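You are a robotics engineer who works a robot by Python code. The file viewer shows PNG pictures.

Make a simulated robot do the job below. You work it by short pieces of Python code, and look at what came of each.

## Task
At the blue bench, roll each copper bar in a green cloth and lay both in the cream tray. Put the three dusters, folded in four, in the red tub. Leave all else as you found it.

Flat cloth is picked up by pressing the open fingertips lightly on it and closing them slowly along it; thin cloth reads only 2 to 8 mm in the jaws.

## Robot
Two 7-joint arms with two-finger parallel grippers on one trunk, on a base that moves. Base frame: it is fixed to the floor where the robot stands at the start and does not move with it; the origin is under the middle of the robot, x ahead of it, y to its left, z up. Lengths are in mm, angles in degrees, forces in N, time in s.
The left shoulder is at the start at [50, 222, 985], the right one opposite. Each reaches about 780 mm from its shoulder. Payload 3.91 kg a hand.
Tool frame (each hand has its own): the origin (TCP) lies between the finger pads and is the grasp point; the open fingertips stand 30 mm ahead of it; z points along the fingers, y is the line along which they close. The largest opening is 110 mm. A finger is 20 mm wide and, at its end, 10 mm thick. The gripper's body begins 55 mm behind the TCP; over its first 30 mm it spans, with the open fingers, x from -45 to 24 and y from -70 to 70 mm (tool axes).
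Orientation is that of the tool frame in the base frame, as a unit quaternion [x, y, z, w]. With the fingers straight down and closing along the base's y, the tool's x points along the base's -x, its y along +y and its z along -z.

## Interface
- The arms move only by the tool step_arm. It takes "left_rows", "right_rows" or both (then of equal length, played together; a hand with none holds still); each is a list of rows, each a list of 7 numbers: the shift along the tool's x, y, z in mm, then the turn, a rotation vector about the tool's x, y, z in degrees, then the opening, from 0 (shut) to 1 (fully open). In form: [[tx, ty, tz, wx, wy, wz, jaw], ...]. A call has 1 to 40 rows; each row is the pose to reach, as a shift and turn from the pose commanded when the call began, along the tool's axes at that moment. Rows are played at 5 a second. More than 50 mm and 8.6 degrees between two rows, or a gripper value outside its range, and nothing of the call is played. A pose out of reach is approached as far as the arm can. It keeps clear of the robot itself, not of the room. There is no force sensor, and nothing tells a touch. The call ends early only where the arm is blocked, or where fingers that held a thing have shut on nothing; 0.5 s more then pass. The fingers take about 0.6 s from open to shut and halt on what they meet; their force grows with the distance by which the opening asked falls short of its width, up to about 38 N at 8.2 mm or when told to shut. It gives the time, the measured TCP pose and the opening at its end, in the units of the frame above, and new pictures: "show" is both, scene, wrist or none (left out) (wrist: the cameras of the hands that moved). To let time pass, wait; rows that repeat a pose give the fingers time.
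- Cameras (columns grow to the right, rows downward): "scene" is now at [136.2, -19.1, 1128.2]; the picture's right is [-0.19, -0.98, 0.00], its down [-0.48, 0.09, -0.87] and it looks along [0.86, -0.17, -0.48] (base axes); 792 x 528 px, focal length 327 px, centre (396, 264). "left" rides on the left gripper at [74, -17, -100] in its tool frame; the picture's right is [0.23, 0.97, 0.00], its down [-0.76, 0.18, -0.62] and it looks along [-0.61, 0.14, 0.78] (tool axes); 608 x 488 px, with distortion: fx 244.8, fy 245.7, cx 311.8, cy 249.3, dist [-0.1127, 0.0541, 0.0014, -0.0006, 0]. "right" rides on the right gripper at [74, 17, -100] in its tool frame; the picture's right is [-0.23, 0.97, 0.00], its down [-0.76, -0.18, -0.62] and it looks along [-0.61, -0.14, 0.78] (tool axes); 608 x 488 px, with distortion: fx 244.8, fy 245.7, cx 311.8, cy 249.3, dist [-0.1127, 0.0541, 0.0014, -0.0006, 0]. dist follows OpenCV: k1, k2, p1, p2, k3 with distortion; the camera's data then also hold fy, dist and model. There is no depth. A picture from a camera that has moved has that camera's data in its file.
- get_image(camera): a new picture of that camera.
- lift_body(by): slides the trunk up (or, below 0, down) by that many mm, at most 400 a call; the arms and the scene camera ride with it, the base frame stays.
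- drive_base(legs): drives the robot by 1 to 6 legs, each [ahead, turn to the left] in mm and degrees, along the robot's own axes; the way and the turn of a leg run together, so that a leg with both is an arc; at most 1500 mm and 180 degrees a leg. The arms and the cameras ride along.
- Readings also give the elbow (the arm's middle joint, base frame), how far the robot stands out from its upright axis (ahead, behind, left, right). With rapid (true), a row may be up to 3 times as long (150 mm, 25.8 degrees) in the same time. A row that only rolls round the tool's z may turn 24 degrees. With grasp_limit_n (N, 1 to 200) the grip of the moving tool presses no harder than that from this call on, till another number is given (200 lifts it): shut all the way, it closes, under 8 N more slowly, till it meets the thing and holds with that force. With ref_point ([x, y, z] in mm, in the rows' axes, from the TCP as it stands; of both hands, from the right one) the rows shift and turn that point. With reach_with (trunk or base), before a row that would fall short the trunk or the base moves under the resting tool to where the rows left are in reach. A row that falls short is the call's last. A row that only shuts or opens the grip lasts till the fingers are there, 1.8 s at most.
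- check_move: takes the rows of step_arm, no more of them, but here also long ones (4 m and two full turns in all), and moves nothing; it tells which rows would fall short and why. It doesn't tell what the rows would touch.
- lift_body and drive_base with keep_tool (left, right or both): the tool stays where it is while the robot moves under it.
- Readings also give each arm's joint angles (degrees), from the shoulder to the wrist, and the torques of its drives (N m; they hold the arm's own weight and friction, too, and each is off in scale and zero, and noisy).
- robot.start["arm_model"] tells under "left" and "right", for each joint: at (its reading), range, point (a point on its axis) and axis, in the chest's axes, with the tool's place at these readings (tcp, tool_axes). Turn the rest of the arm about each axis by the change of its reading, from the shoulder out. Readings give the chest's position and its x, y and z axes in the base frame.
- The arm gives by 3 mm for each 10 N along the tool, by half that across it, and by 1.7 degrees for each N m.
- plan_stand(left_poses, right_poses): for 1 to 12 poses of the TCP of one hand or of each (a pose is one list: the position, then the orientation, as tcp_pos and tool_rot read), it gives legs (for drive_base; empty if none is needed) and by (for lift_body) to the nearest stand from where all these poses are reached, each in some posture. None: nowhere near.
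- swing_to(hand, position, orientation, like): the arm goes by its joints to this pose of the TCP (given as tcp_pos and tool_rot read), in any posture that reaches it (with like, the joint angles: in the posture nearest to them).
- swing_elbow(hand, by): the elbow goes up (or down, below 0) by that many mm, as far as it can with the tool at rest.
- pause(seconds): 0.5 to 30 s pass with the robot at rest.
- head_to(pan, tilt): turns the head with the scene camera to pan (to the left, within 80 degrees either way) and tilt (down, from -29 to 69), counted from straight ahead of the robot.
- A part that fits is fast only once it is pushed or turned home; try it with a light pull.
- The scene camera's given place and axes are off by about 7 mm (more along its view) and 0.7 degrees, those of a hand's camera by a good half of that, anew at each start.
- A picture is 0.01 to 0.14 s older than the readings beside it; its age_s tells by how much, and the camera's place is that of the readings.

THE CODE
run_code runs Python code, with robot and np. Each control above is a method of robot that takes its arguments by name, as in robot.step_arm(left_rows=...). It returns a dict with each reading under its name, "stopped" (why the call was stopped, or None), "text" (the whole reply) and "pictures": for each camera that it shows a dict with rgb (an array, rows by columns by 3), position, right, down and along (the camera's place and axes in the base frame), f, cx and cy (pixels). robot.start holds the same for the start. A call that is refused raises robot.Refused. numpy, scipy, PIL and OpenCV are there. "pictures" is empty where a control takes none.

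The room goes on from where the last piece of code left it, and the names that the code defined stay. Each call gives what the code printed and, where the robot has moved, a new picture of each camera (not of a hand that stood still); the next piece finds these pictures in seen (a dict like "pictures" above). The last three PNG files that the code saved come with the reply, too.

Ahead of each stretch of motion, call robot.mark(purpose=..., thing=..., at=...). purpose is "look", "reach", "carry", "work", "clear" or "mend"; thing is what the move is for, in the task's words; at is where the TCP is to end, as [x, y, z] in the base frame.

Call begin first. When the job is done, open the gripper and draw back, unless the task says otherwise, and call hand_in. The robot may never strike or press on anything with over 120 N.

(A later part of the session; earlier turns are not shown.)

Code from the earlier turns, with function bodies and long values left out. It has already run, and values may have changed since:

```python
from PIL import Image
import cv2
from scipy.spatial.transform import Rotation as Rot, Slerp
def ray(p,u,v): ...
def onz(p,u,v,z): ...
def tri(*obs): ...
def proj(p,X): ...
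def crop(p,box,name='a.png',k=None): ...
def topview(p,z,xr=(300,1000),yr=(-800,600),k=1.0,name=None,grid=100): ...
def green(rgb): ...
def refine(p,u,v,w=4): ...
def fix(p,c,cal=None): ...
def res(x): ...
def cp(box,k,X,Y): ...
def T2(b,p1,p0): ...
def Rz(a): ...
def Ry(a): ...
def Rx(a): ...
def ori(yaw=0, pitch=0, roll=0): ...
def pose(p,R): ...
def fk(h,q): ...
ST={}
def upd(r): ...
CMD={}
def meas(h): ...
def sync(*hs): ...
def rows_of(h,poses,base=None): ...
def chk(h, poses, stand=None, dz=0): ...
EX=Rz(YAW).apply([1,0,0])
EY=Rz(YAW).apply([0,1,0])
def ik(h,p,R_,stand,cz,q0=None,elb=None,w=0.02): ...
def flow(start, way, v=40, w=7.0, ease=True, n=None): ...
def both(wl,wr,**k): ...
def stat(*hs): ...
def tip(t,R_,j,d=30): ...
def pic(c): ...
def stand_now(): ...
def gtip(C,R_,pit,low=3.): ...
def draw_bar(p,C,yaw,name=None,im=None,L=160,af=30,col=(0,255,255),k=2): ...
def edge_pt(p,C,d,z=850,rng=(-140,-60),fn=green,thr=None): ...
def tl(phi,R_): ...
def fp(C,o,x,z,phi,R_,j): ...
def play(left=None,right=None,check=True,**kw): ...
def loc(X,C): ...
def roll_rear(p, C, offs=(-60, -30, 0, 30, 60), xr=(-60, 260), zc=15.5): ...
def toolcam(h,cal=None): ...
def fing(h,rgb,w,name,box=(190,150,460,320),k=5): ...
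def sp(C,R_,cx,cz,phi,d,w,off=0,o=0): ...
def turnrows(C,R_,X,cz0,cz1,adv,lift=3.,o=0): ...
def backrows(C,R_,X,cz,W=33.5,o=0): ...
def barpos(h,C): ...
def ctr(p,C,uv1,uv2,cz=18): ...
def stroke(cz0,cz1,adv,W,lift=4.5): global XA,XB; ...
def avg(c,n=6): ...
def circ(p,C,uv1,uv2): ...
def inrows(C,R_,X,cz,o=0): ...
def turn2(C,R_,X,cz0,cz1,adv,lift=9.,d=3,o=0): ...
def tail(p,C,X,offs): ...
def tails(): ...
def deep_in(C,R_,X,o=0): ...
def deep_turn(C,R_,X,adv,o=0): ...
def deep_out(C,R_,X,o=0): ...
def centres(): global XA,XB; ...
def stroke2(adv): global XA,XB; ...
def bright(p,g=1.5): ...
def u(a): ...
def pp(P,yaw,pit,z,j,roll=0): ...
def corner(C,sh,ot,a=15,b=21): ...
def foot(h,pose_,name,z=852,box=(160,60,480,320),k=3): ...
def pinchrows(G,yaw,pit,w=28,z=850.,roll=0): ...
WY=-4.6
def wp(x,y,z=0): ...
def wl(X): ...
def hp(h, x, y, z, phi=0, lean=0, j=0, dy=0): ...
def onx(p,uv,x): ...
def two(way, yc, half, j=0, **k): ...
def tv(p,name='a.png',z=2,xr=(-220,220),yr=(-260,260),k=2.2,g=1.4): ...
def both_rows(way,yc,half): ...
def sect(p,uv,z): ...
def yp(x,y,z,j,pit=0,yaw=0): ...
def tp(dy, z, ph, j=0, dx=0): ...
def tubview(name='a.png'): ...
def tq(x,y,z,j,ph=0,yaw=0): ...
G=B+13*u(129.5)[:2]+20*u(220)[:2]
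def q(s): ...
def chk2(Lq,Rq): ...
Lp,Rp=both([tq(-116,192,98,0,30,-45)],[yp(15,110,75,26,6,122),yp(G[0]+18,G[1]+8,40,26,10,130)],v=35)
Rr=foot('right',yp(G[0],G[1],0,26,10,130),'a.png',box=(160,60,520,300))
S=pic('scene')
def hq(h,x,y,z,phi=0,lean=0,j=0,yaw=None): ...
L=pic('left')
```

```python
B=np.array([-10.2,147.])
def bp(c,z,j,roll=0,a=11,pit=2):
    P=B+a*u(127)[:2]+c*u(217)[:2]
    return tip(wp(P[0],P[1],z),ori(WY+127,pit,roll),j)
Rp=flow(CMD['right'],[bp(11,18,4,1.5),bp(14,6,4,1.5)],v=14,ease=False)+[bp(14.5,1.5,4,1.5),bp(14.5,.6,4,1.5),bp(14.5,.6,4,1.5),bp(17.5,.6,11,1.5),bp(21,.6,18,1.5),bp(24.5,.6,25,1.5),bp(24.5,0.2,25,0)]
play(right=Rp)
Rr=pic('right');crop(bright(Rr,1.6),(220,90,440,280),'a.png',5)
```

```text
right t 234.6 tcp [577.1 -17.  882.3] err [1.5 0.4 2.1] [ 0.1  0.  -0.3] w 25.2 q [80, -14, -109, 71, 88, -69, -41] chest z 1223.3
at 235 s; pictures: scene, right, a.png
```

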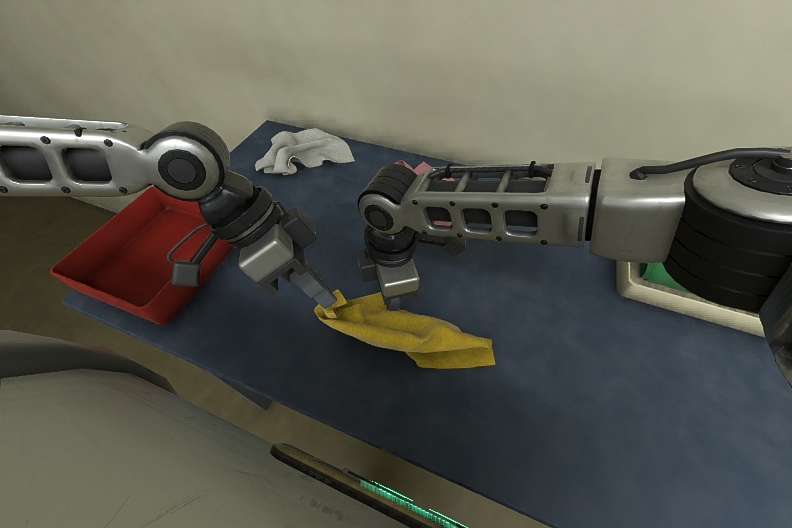

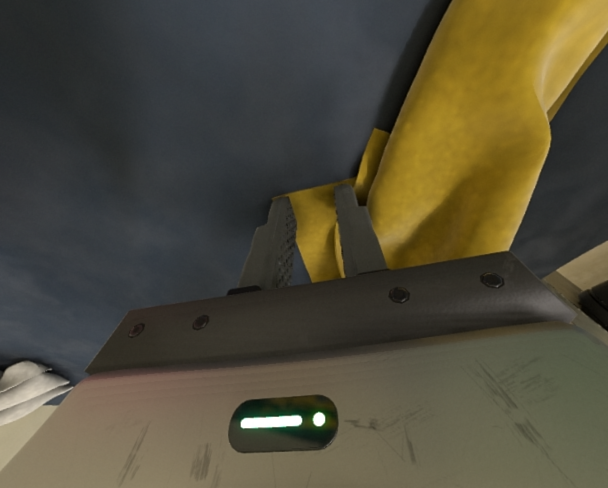

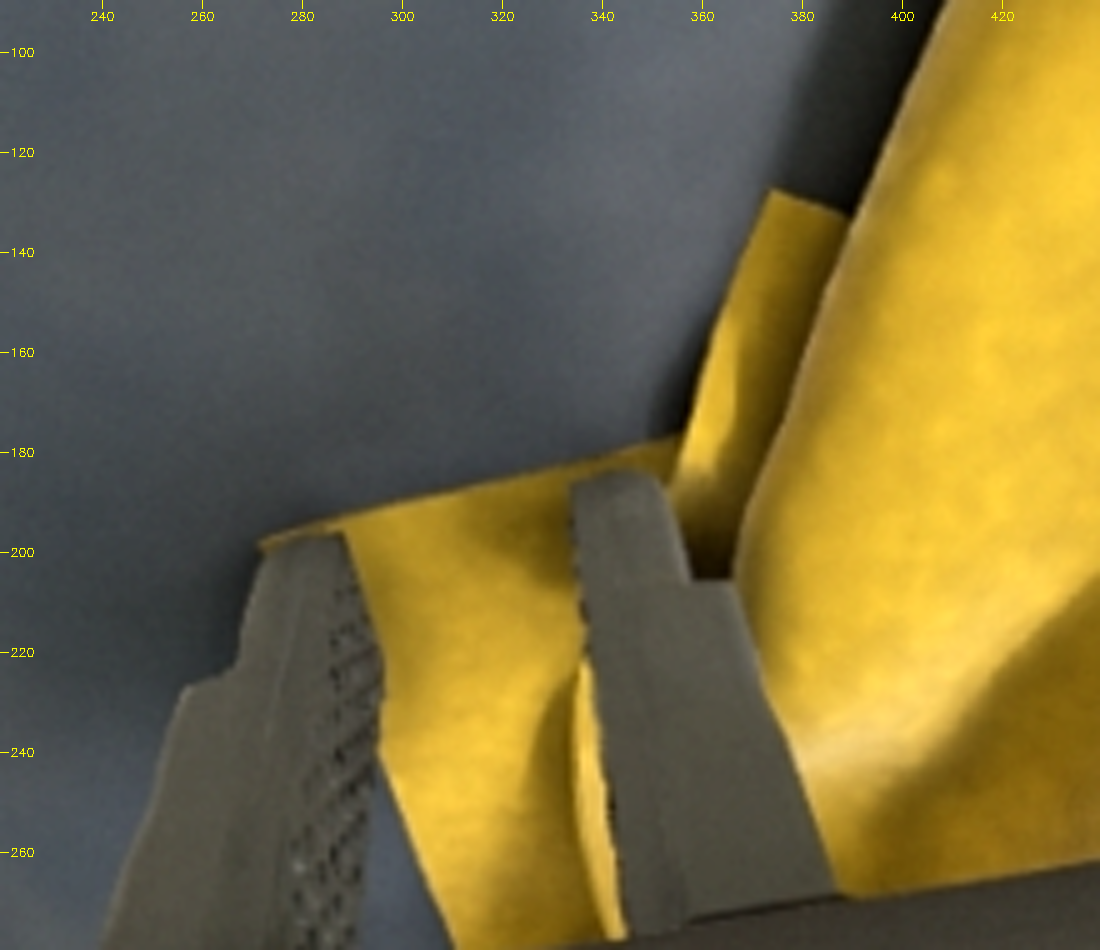

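```python
Rp=[bp(24.5,0.3,j) for j in(20.5,16,11.5,7,0,0)]
play(right=Rp)
Rr=pic('right');crop(bright(Rr,1.6),(220,90,440,280),'a.png',5)
wl_=[hq('left',-90,185,140,0,28,0,-70),hq('left',-10,140,230,-5,18,0,-125),hq('left',60,78,285,-15,5,0,-170)]
wr_=[hq('right',-22,125,35,0,3,0,122),hq('right',30,10,160,-5,3,0,105),hq('right',60,-118,285,-15,0,0,90)]
Lp,Rp=both(wl_,wr_,v=35,w=7.5);print(len(Lp),chk2(Lp,Rp))
tips=lambda P:np.array([wl(p+R_.apply([0,0,30])) for p,R_,j in P])
print(np.linalg.norm(tips(Lp)-tips(Rp),axis=1).round())
```

```text
right t 241.6 tcp [576.9 -16.9 882.3] err [1.3 0.5 2. ] [-0.2  0.3 -0.3] w 0.0 q [80, -14, -109, 71, 88, -70, -41] chest z 1223.3
20 every row is in reach
[135. 134. 135. 137. 140. 143. 147. 151. 155. 159. 162. 165. 169. 174.
 178. 182. 187. 191. 195. 196.]
at 242 s; pictures: scene, right, a.png
```

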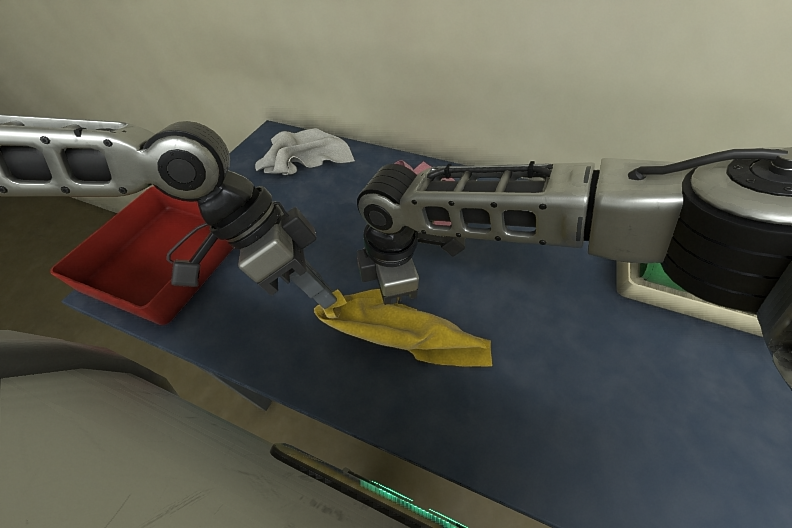

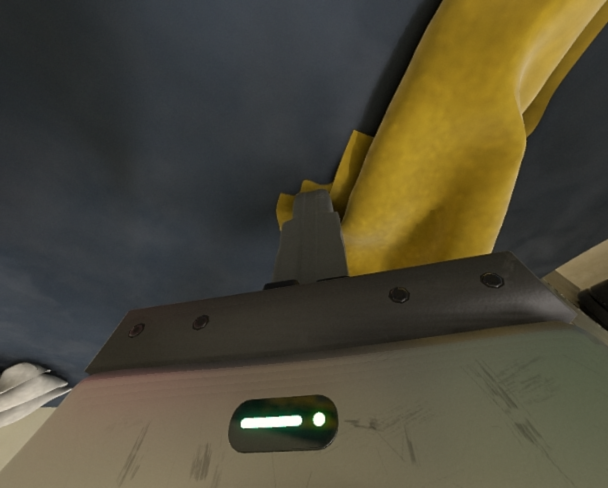

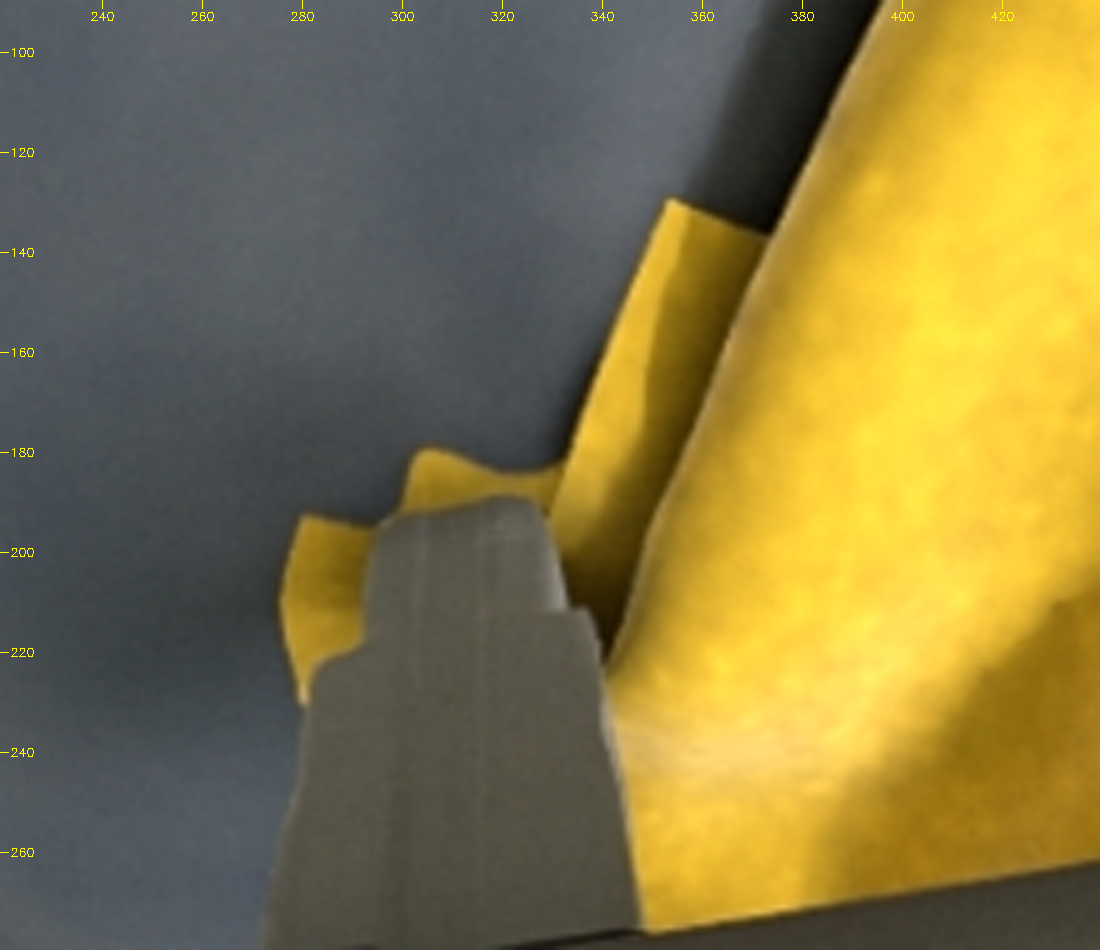

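```python
robot.mark(purpose='mend',thing='yellow duster',at=[float(v) for v in yp(20,115,30,28,0,120)[0]])
Rp=flow(CMD['right'],[yp(-10,130,0.6,0,0,124),yp(18,116,0.6,0,0,120)],v=16)+[yp(20,115,6,0,0,120),yp(24,112,20,14,0,120),yp(28,110,36,28,0,120)]
play(right=Rp)
Rr=pic('right');crop(bright(Rr,1.6),(200,20,520,280),'a.png',4)
S=pic('scene');tv(Rr,'b.png',xr=(-130,80),yr=(0,230),k=4,g=1.3)
crop(bright(S,1.3),(300,220,510,380),'c.png',6)
```

```text
right t 243.9 tcp [638.2 -52.8 915.3] err [ 1.5 -0.2 -0.7] [ 0.1 -0.1 -0.2] w 28.1 q [84, -10, -106, 66, 91, -73, -44] chest z 1222.3
at 244 s; pictures: scene, right, a.png, b.png, c.png
```

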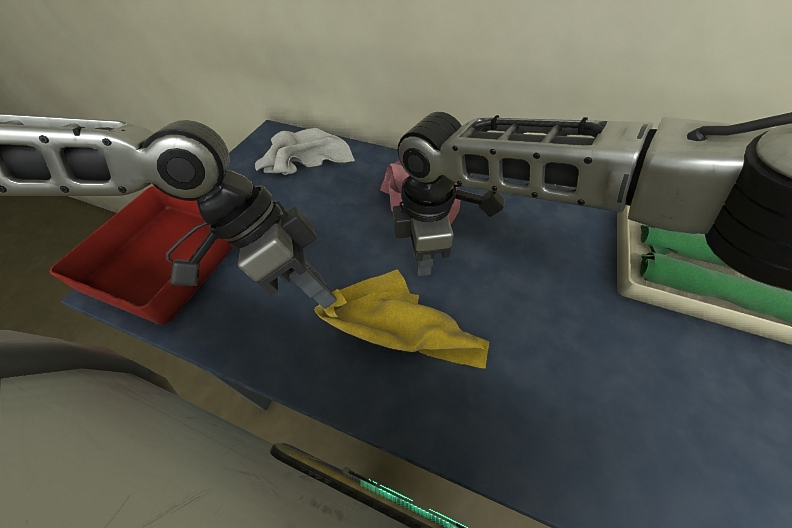

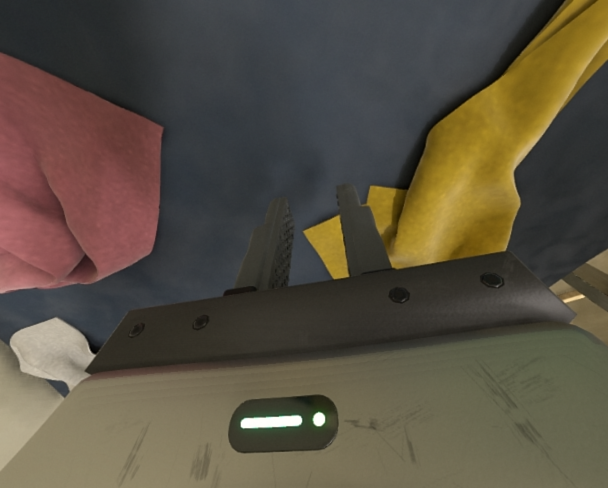

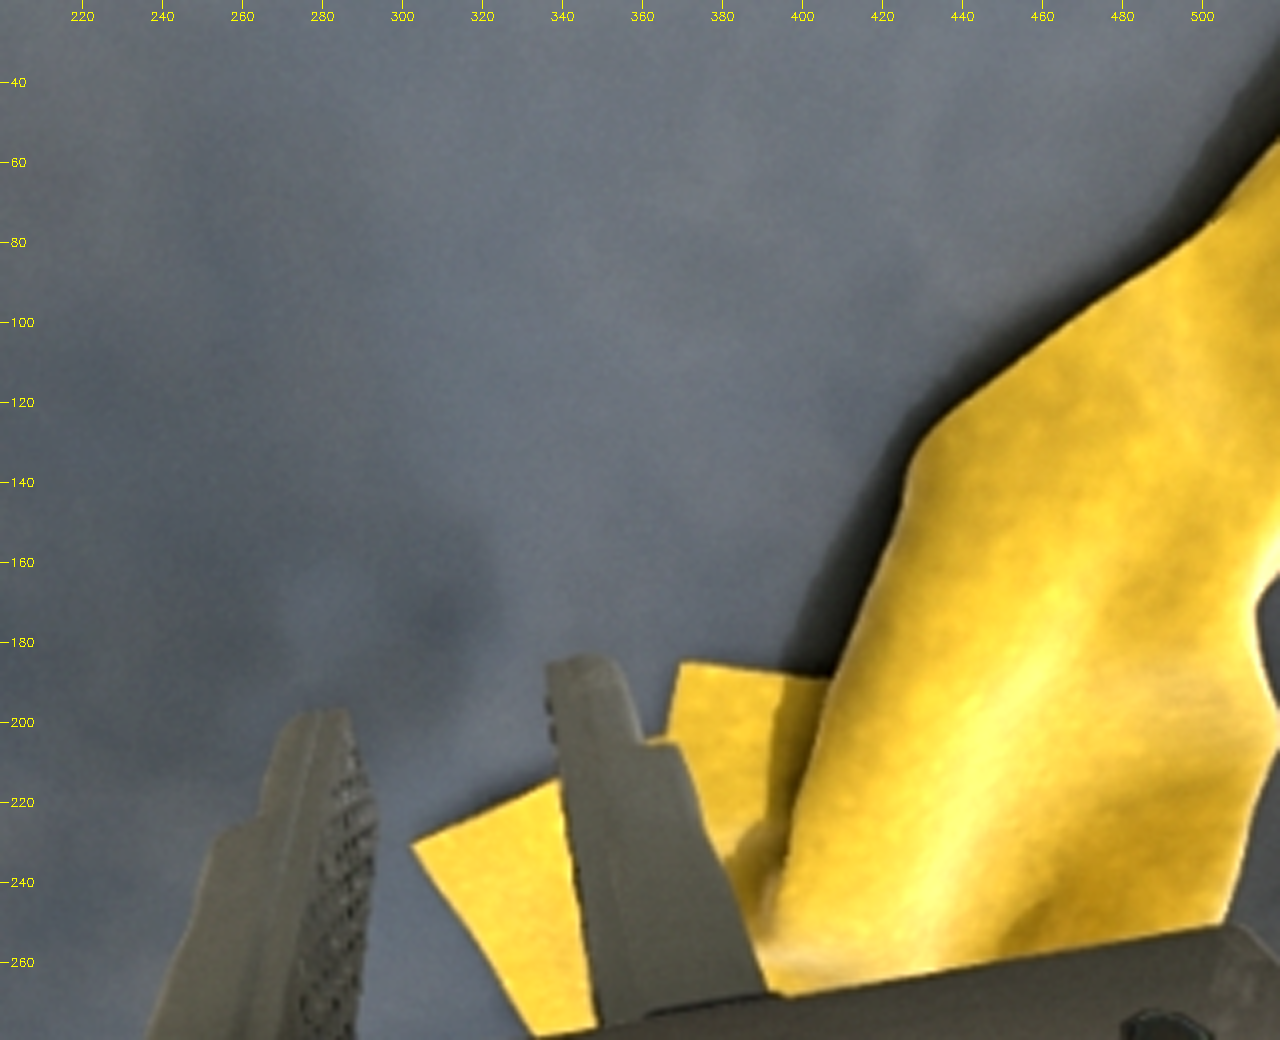

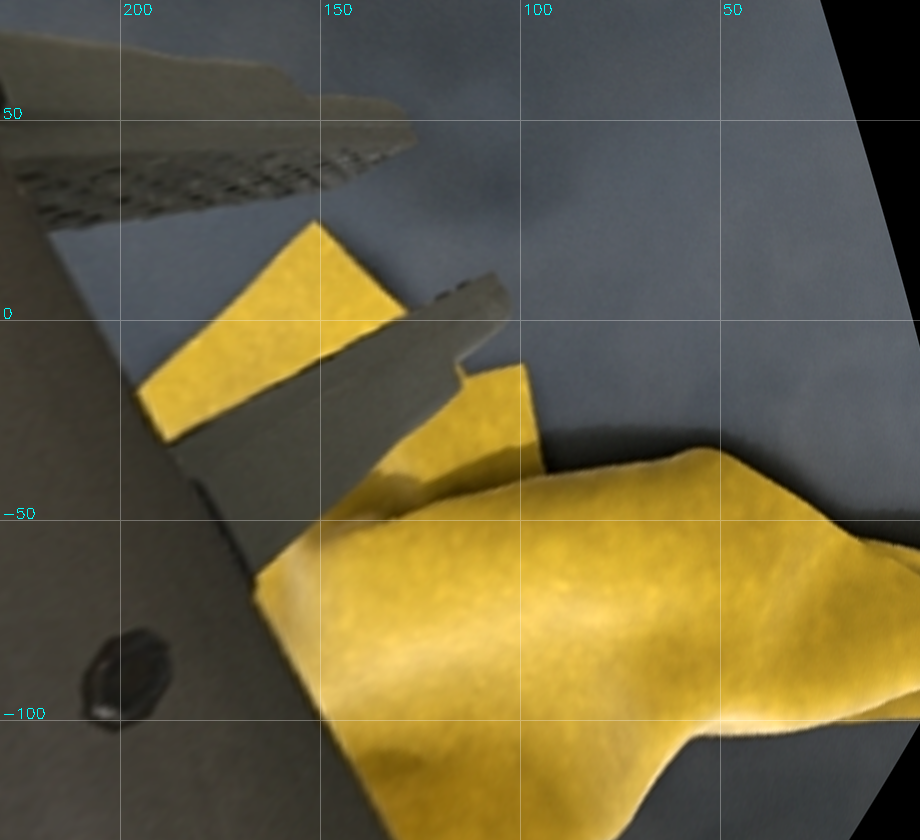

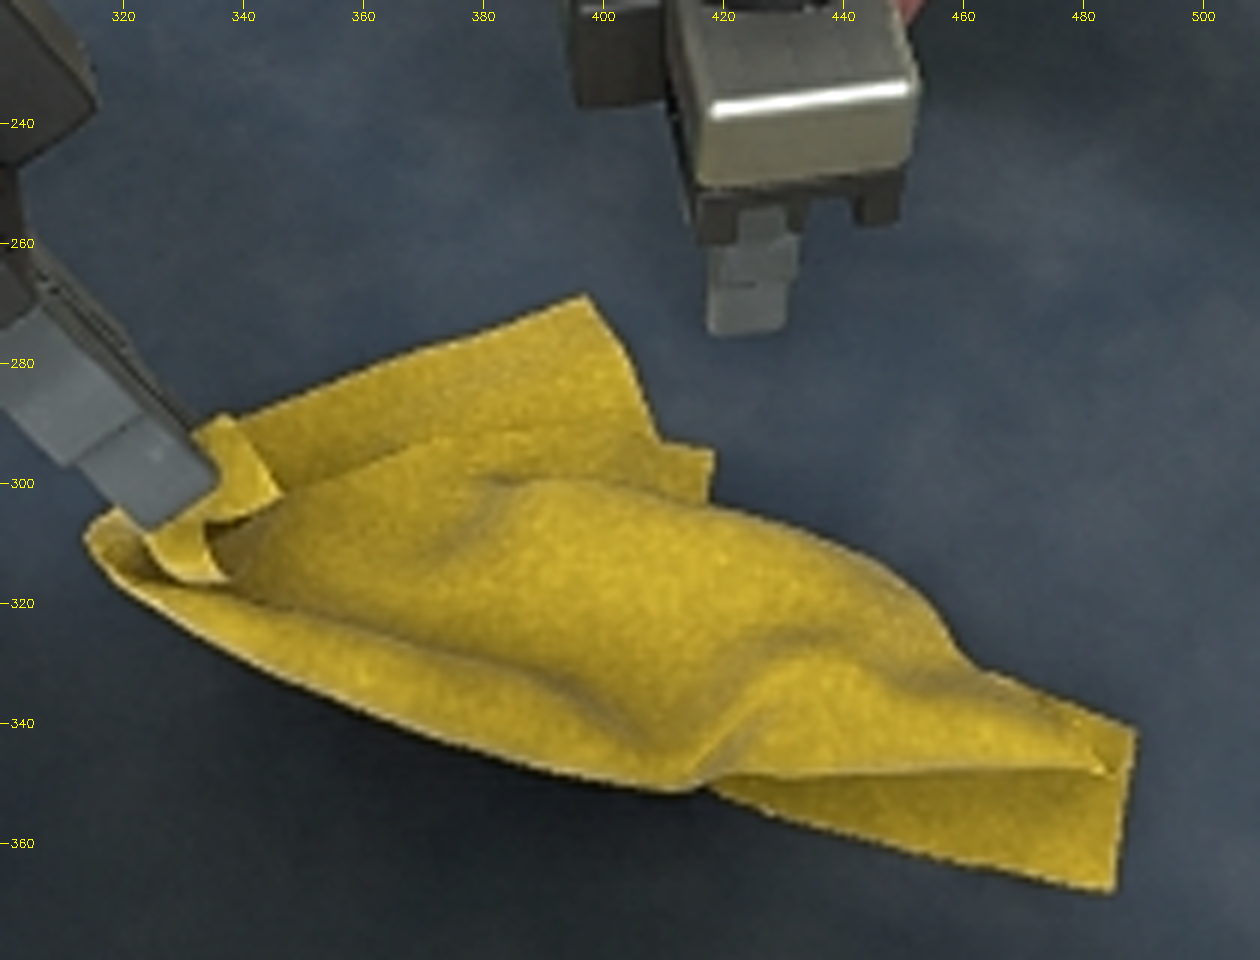

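```python
B=np.array([24.5,151.])
def bp(c,z,j,roll=0,a=12,pit=2,d=134):
    P=B+a*u(d)[:2]+c*u(d+90)[:2]
    return tip(wp(P[0],P[1],z),ori(WY+d,pit,roll),j)
def tvf(p,poses,name,xr,yr,k=5,g=1.3,z=2):
    im=tv(p,None,z=z,xr=xr,yr=yr,k=k,g=g)
    for t,R_,j in poses:
        for s in(-1,1):
            V=np.array([wl(t+R_.apply([x,s*y,30])) for x,y in[(10,j/2),(10,j/2+10),(-10,j/2+10),(-10,j/2)]])
            cv2.polylines(im,[np.stack([(yr[1]-V[:,1])*k,(xr[1]-V[:,0])*k],1).astype(np.int32)],True,(0,0,255),1)
    if name: Image.fromarray(im).save(name)
    return im
tvf(S,[bp(21,0,26)],'a.png',(-70,50),(70,230),k=7)
L=pic('left');tvf(L,[bp(21,0,26)],'b.png',(-70,50),(70,230),k=7);
```

```text
at 244 s; pictures: a.png, b.png
```

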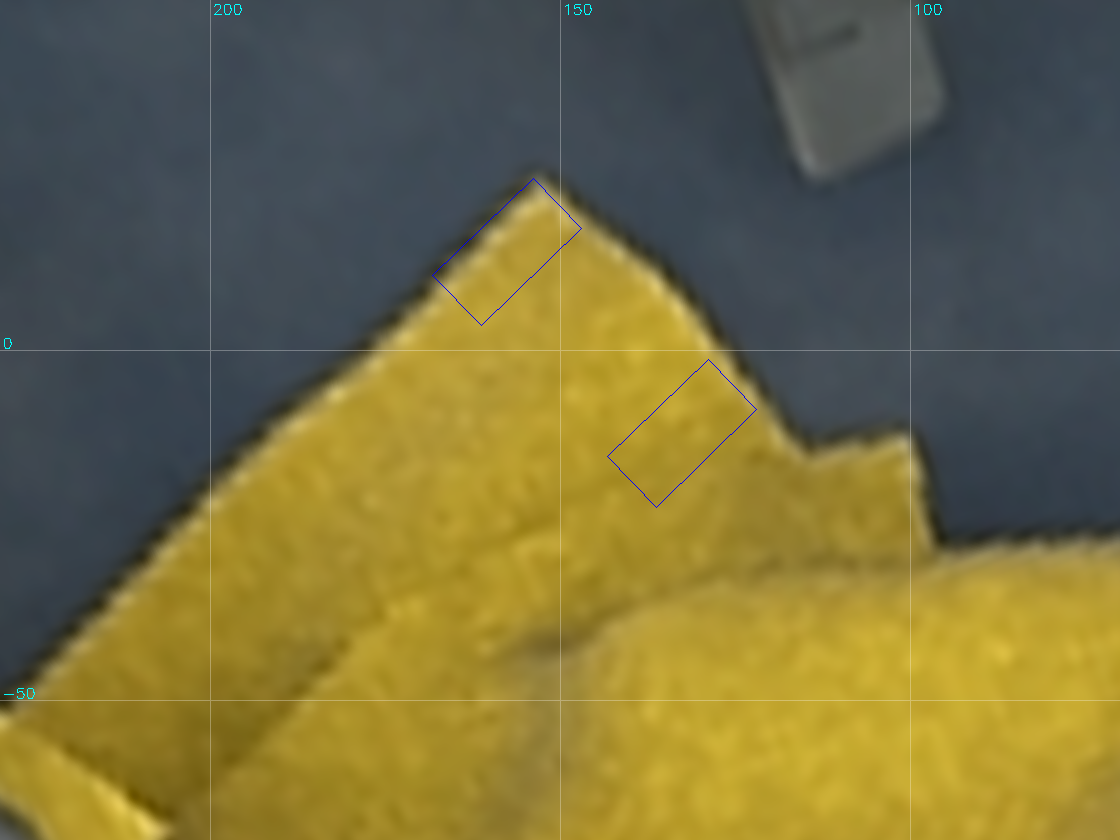

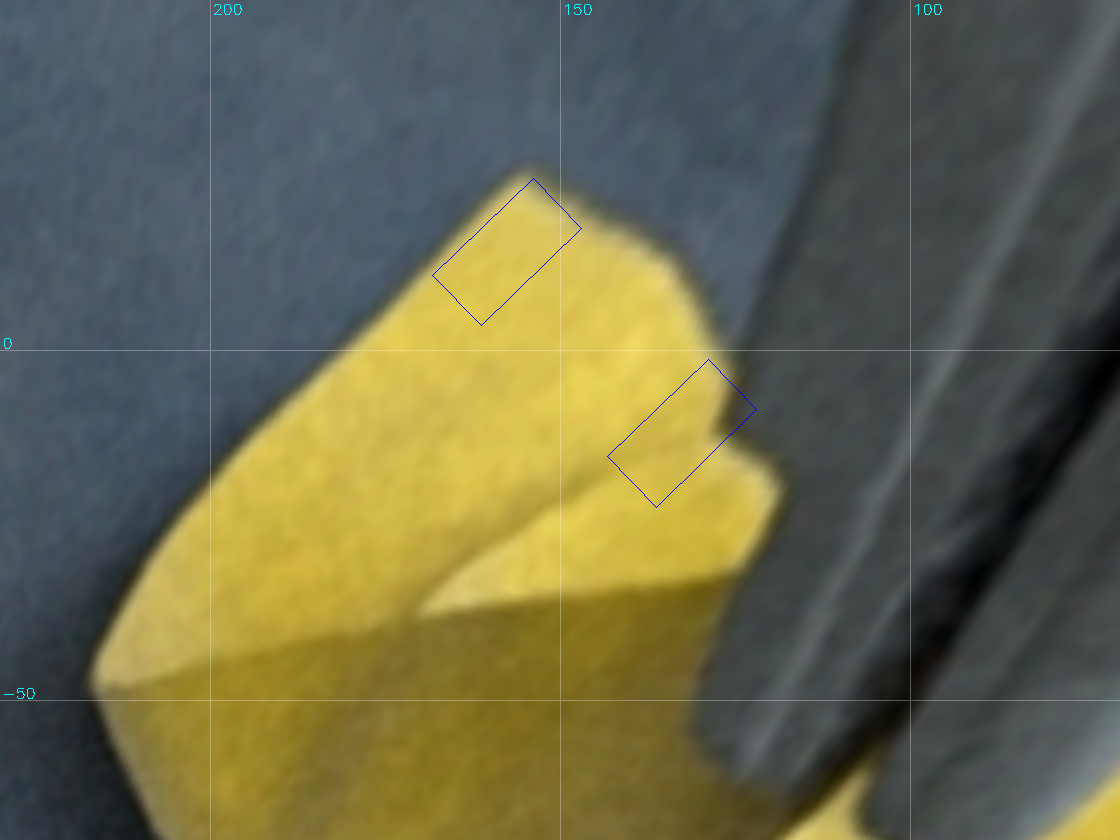

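```python
B=np.array([25,152.])
robot.mark(purpose='reach',thing='yellow duster',at=[float(v) for v in bp(21,0,26)[0]])
f=lambda z,j:bp(20.5,z,j,a=11,pit=0)
Rp=flow(CMD['right'],[f(14,26)],v=22,ease=False)+[f(6,26),f(1,26),f(0,26)]+[f(0,j) for j in(22,18,14,10,5,0,0)]
play(right=Rp)
Rr=pic('right');crop(bright(Rr,1.6),(220,90,440,280),'a.png',5)
```

```text
right t 248.0 tcp [615.4 -14.6 882. ] err [1.1 0.4 2. ] [0.  0.1 0. ] w 1.4 q [80, -18, -109, 59, 90, -71, -56] chest z 1222.3
at 248 s; pictures: scene, right, a.png
```

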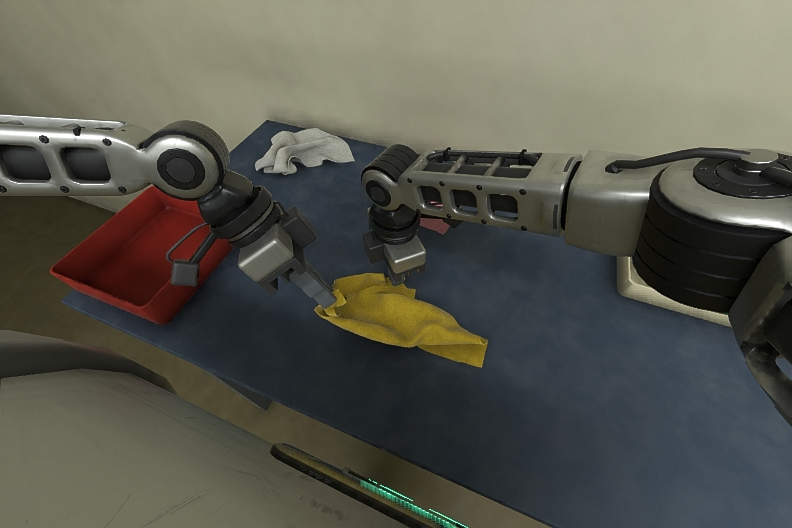

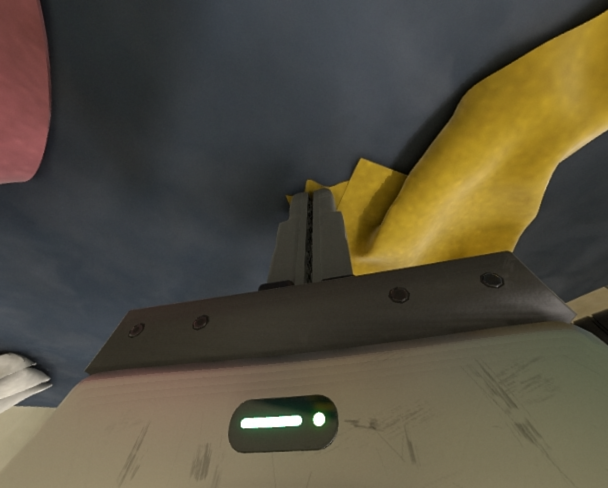

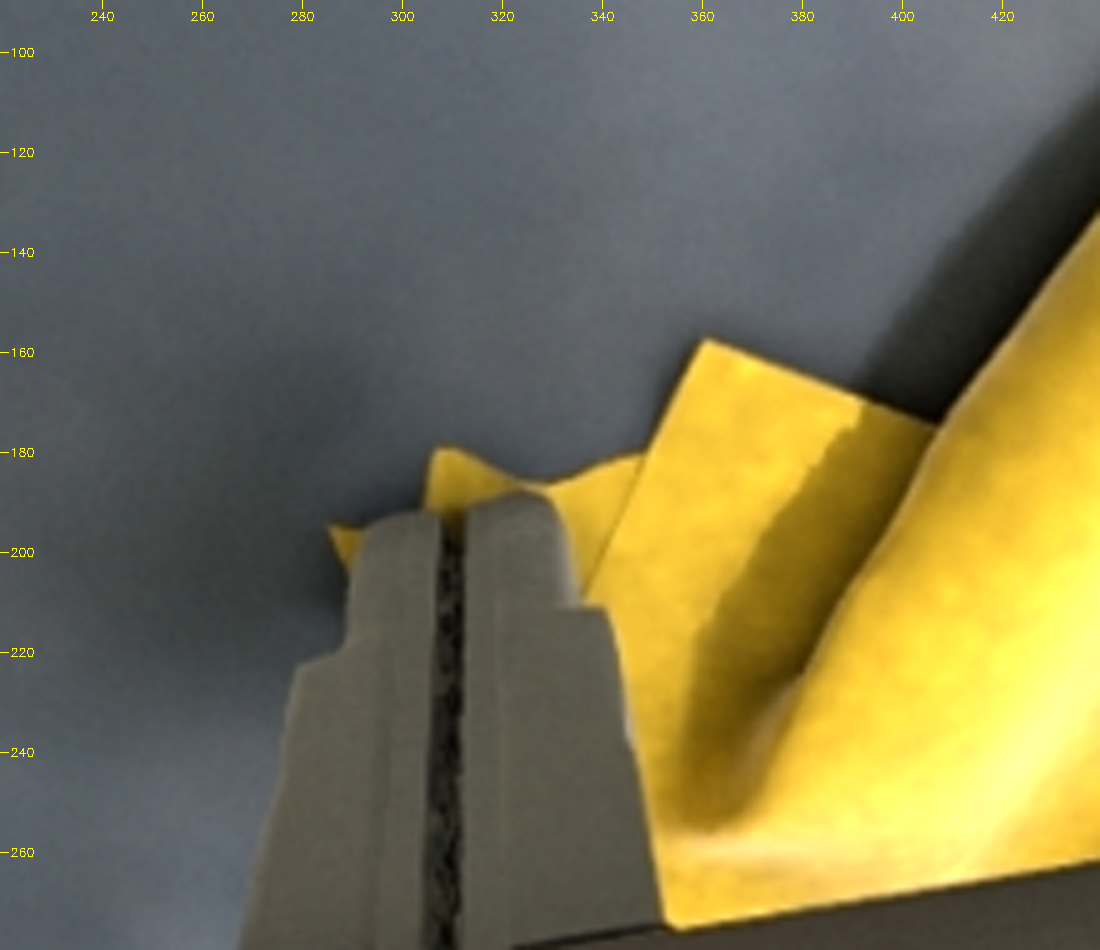

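```python
wl_=[hq('left',-85,185,140,0,28,0,-70),hq('left',0,140,230,-5,18,0,-125),hq('left',85,78,285,-15,5,0,-170)]
wr_=[hq('right',5,128,35,0,3,0,127),hq('right',45,10,160,-5,3,0,107),hq('right',85,-118,285,-15,0,0,90)]
Lp,Rp=both(wl_,wr_,v=35,w=7.5);print(np.linalg.norm(tips(Lp)-tips(Rp),axis=1).round())
robot.mark(purpose='work',thing='yellow duster',at=[float(v) for v in Rp[-1][0]])
play(Lp,Rp)
S=pic('scene');crop(bright(S,1.3),(250,0,700,400),'a.png',3)
```

```text
[157. 150. 147. 145. 146. 148. 151. 155. 159. 162. 165. 168. 172. 176.
 179. 183. 187. 192. 195. 196.]
left t 252.5 tcp [ 685.   -87.1 1164. ] err [ 1.5 -1.3  0.1] [-0.1  0.2 -0. ] w 2.2 q [107, 30, -88, 98, 94, -88, -102] chest z 1222.3
right t 252.5 tcp [ 668.8 -283.8 1164.1] err [1.3 0.  0.1] [-0.2  0.2 -0. ] w 1.4 q [114, 33, -97, 99, 97, -87, -25] chest z 1222.3
at 253 s; pictures: scene, right, left, a.png
```

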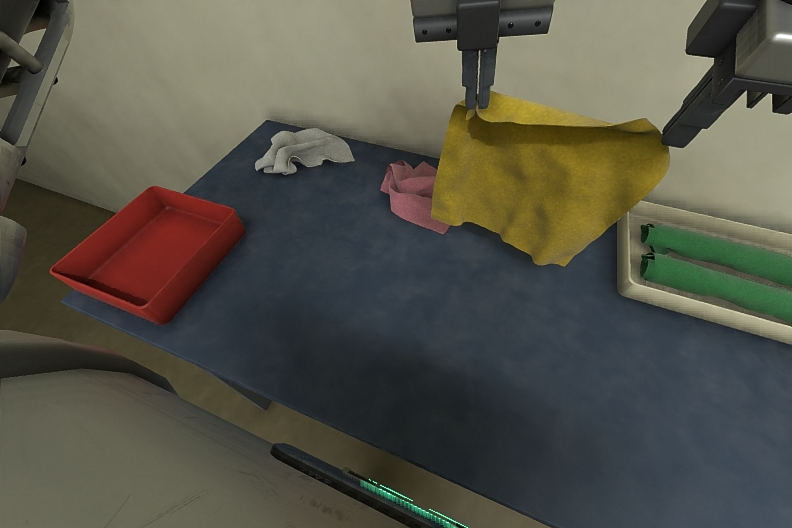

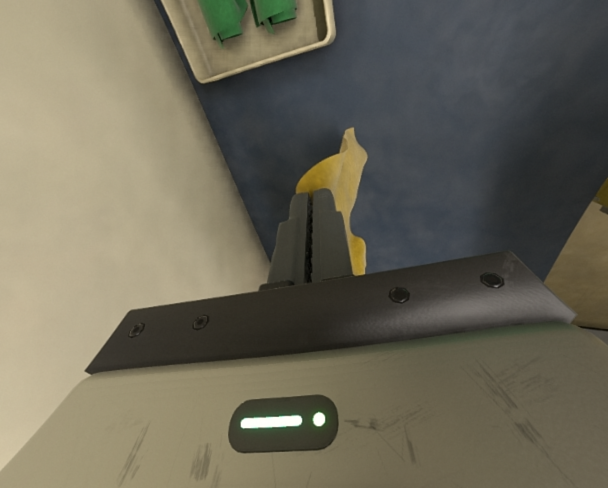

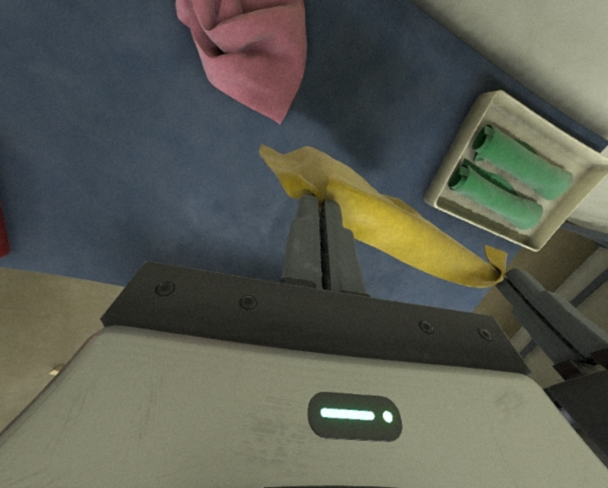

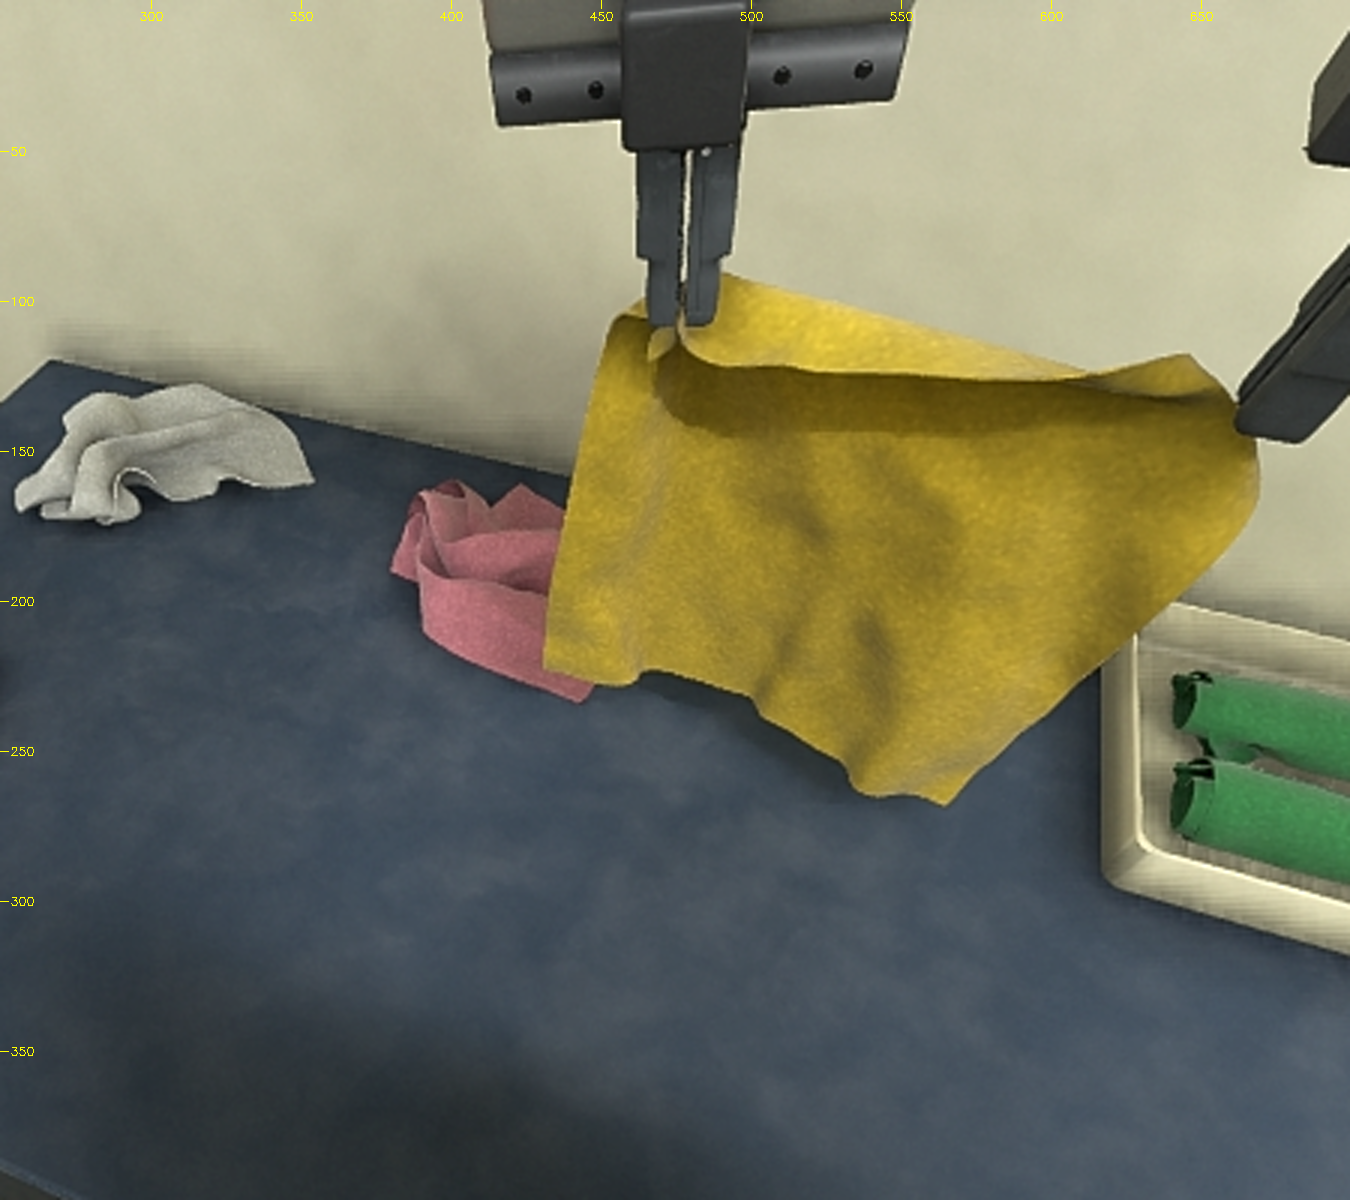

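```python
L=pic('left');Rr=pic('right')
crop(bright(L,1.3),(240,120,540,310),'a.png',5)
crop(bright(Rr,1.5),(270,110,400,290),'b.png',5)
X,e=tri((S,431,222),(L,261,145));print('BL',wl(X),e)
X,e=tri((S,565,267),(Rr,353,128));print('BR',wl(X),e)
X,e=tri((S,645,118),(L,487,246));print('B',wl(X),e)
```

```text
BL [ 99.4 118.3  59.9] [0.7, 0.7]
BR [  91.9 -105.2   51.4] [1.4, 1.4]
B [107.  -87.3 281.3] [7.5, 7.5]
at 256 s; pictures: a.png, b.png
```

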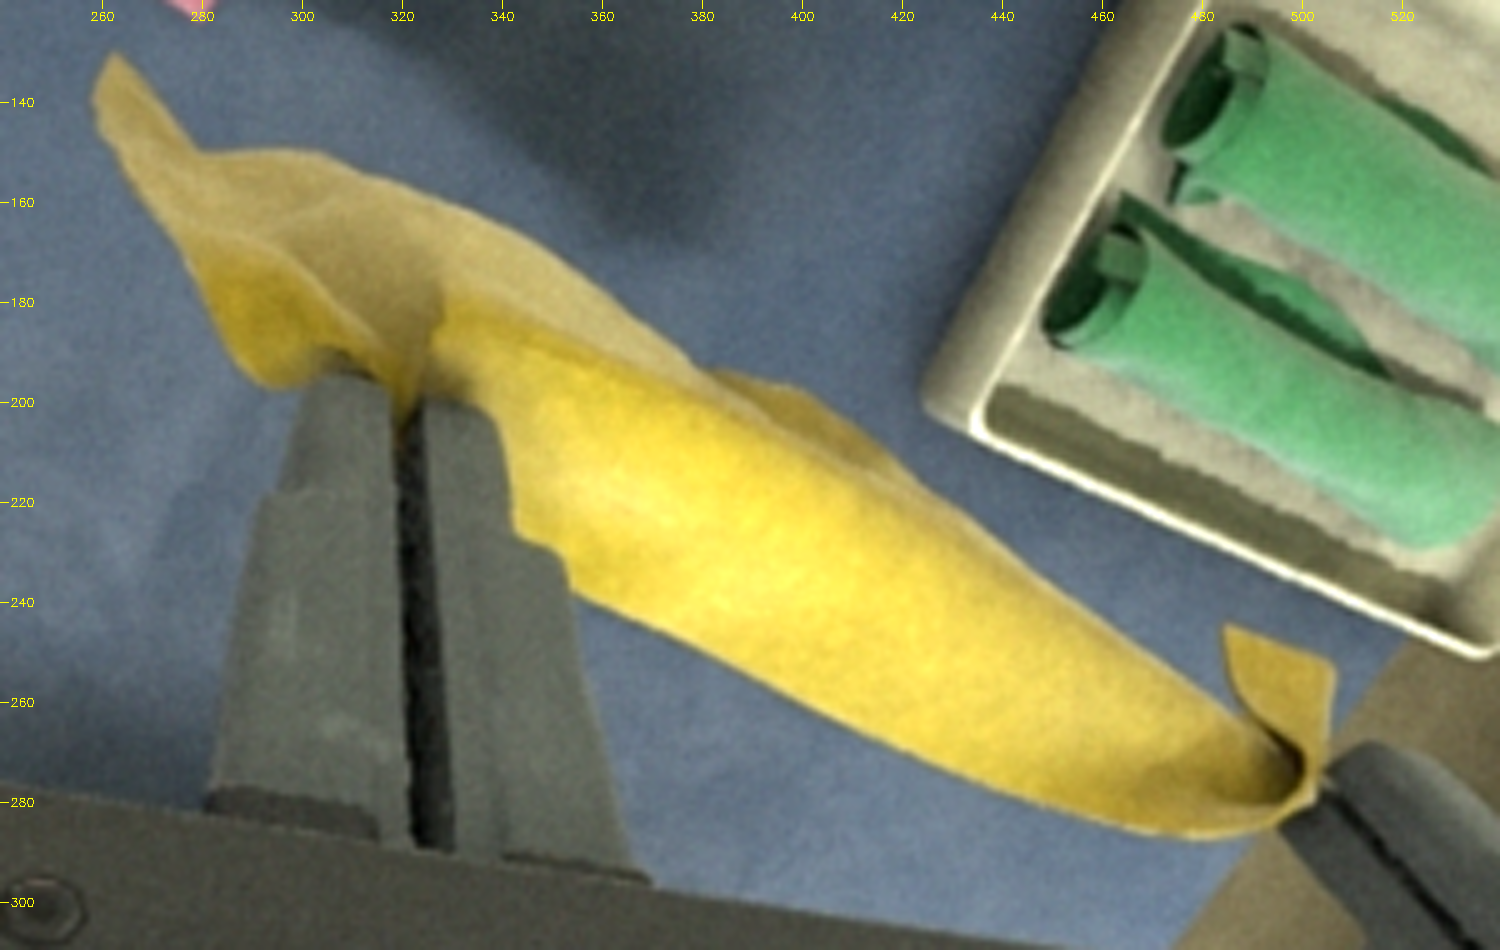

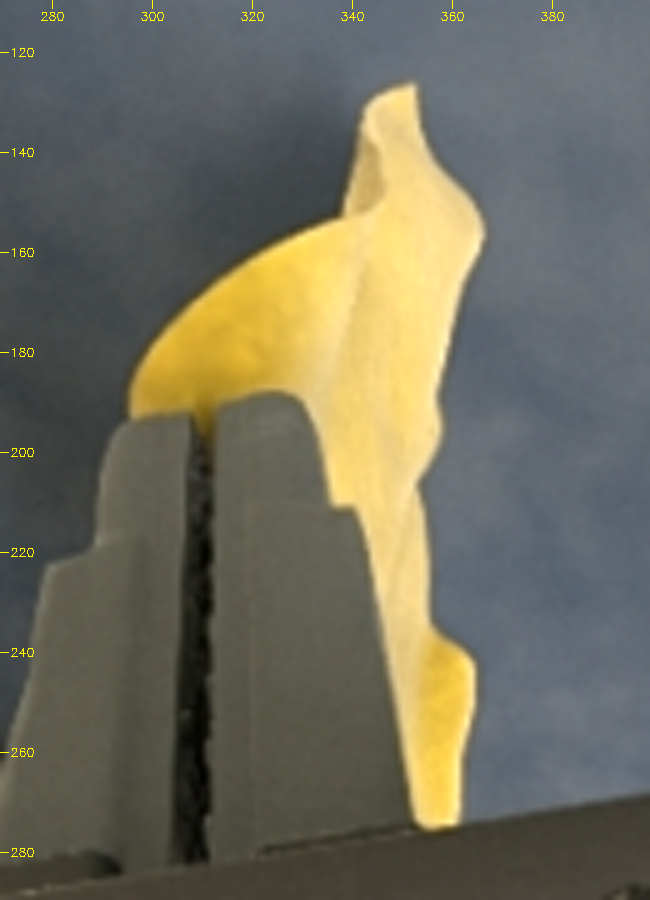

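```python
def ab(way,**k):
    # way: x,z,phi ; left 8 nearer and 4 lower
    return both([hq('left',x-8,76,z-4,ph,5,0,-172) for x,z,ph in way],[hq('right',x,-115,z+3,ph,0,0,90) for x,z,ph in way],**k)
Lp,Rp=ab([(-10,275,-5),(-80,255,3),(-72,225,3),(-10,163,0),(58,108,0)],v=26)
print(len(Lp),chk2(Lp,Rp))
robot.mark(purpose='work',thing='yellow duster',at=[float(v) for v in Rp[-1][0]])
play(Lp,Rp)
S=pic('scene');tv(S,'a.png',xr=(-160,160),yr=(-200,200),k=3)
Rr=pic('right');L=pic('left')
```

```text
17 every row is in reach
left t 259.6 tcp [657.1 -86.  983.6] err [ 1.  -0.4 -0.3] [0.3 0.4 0.1] w 2.2 q [88, 29, -97, 96, 90, -78, -105] chest z 1222.9
right t 259.6 tcp [ 649.8 -279.   990.7] err [ 1.2  0.3 -0.3] [-0.1 -0.1 -0.3] w 1.4 q [96, 31, -106, 96, 94, -77, -26] chest z 1222.9
at 260 s; pictures: scene, right, left, a.png
```

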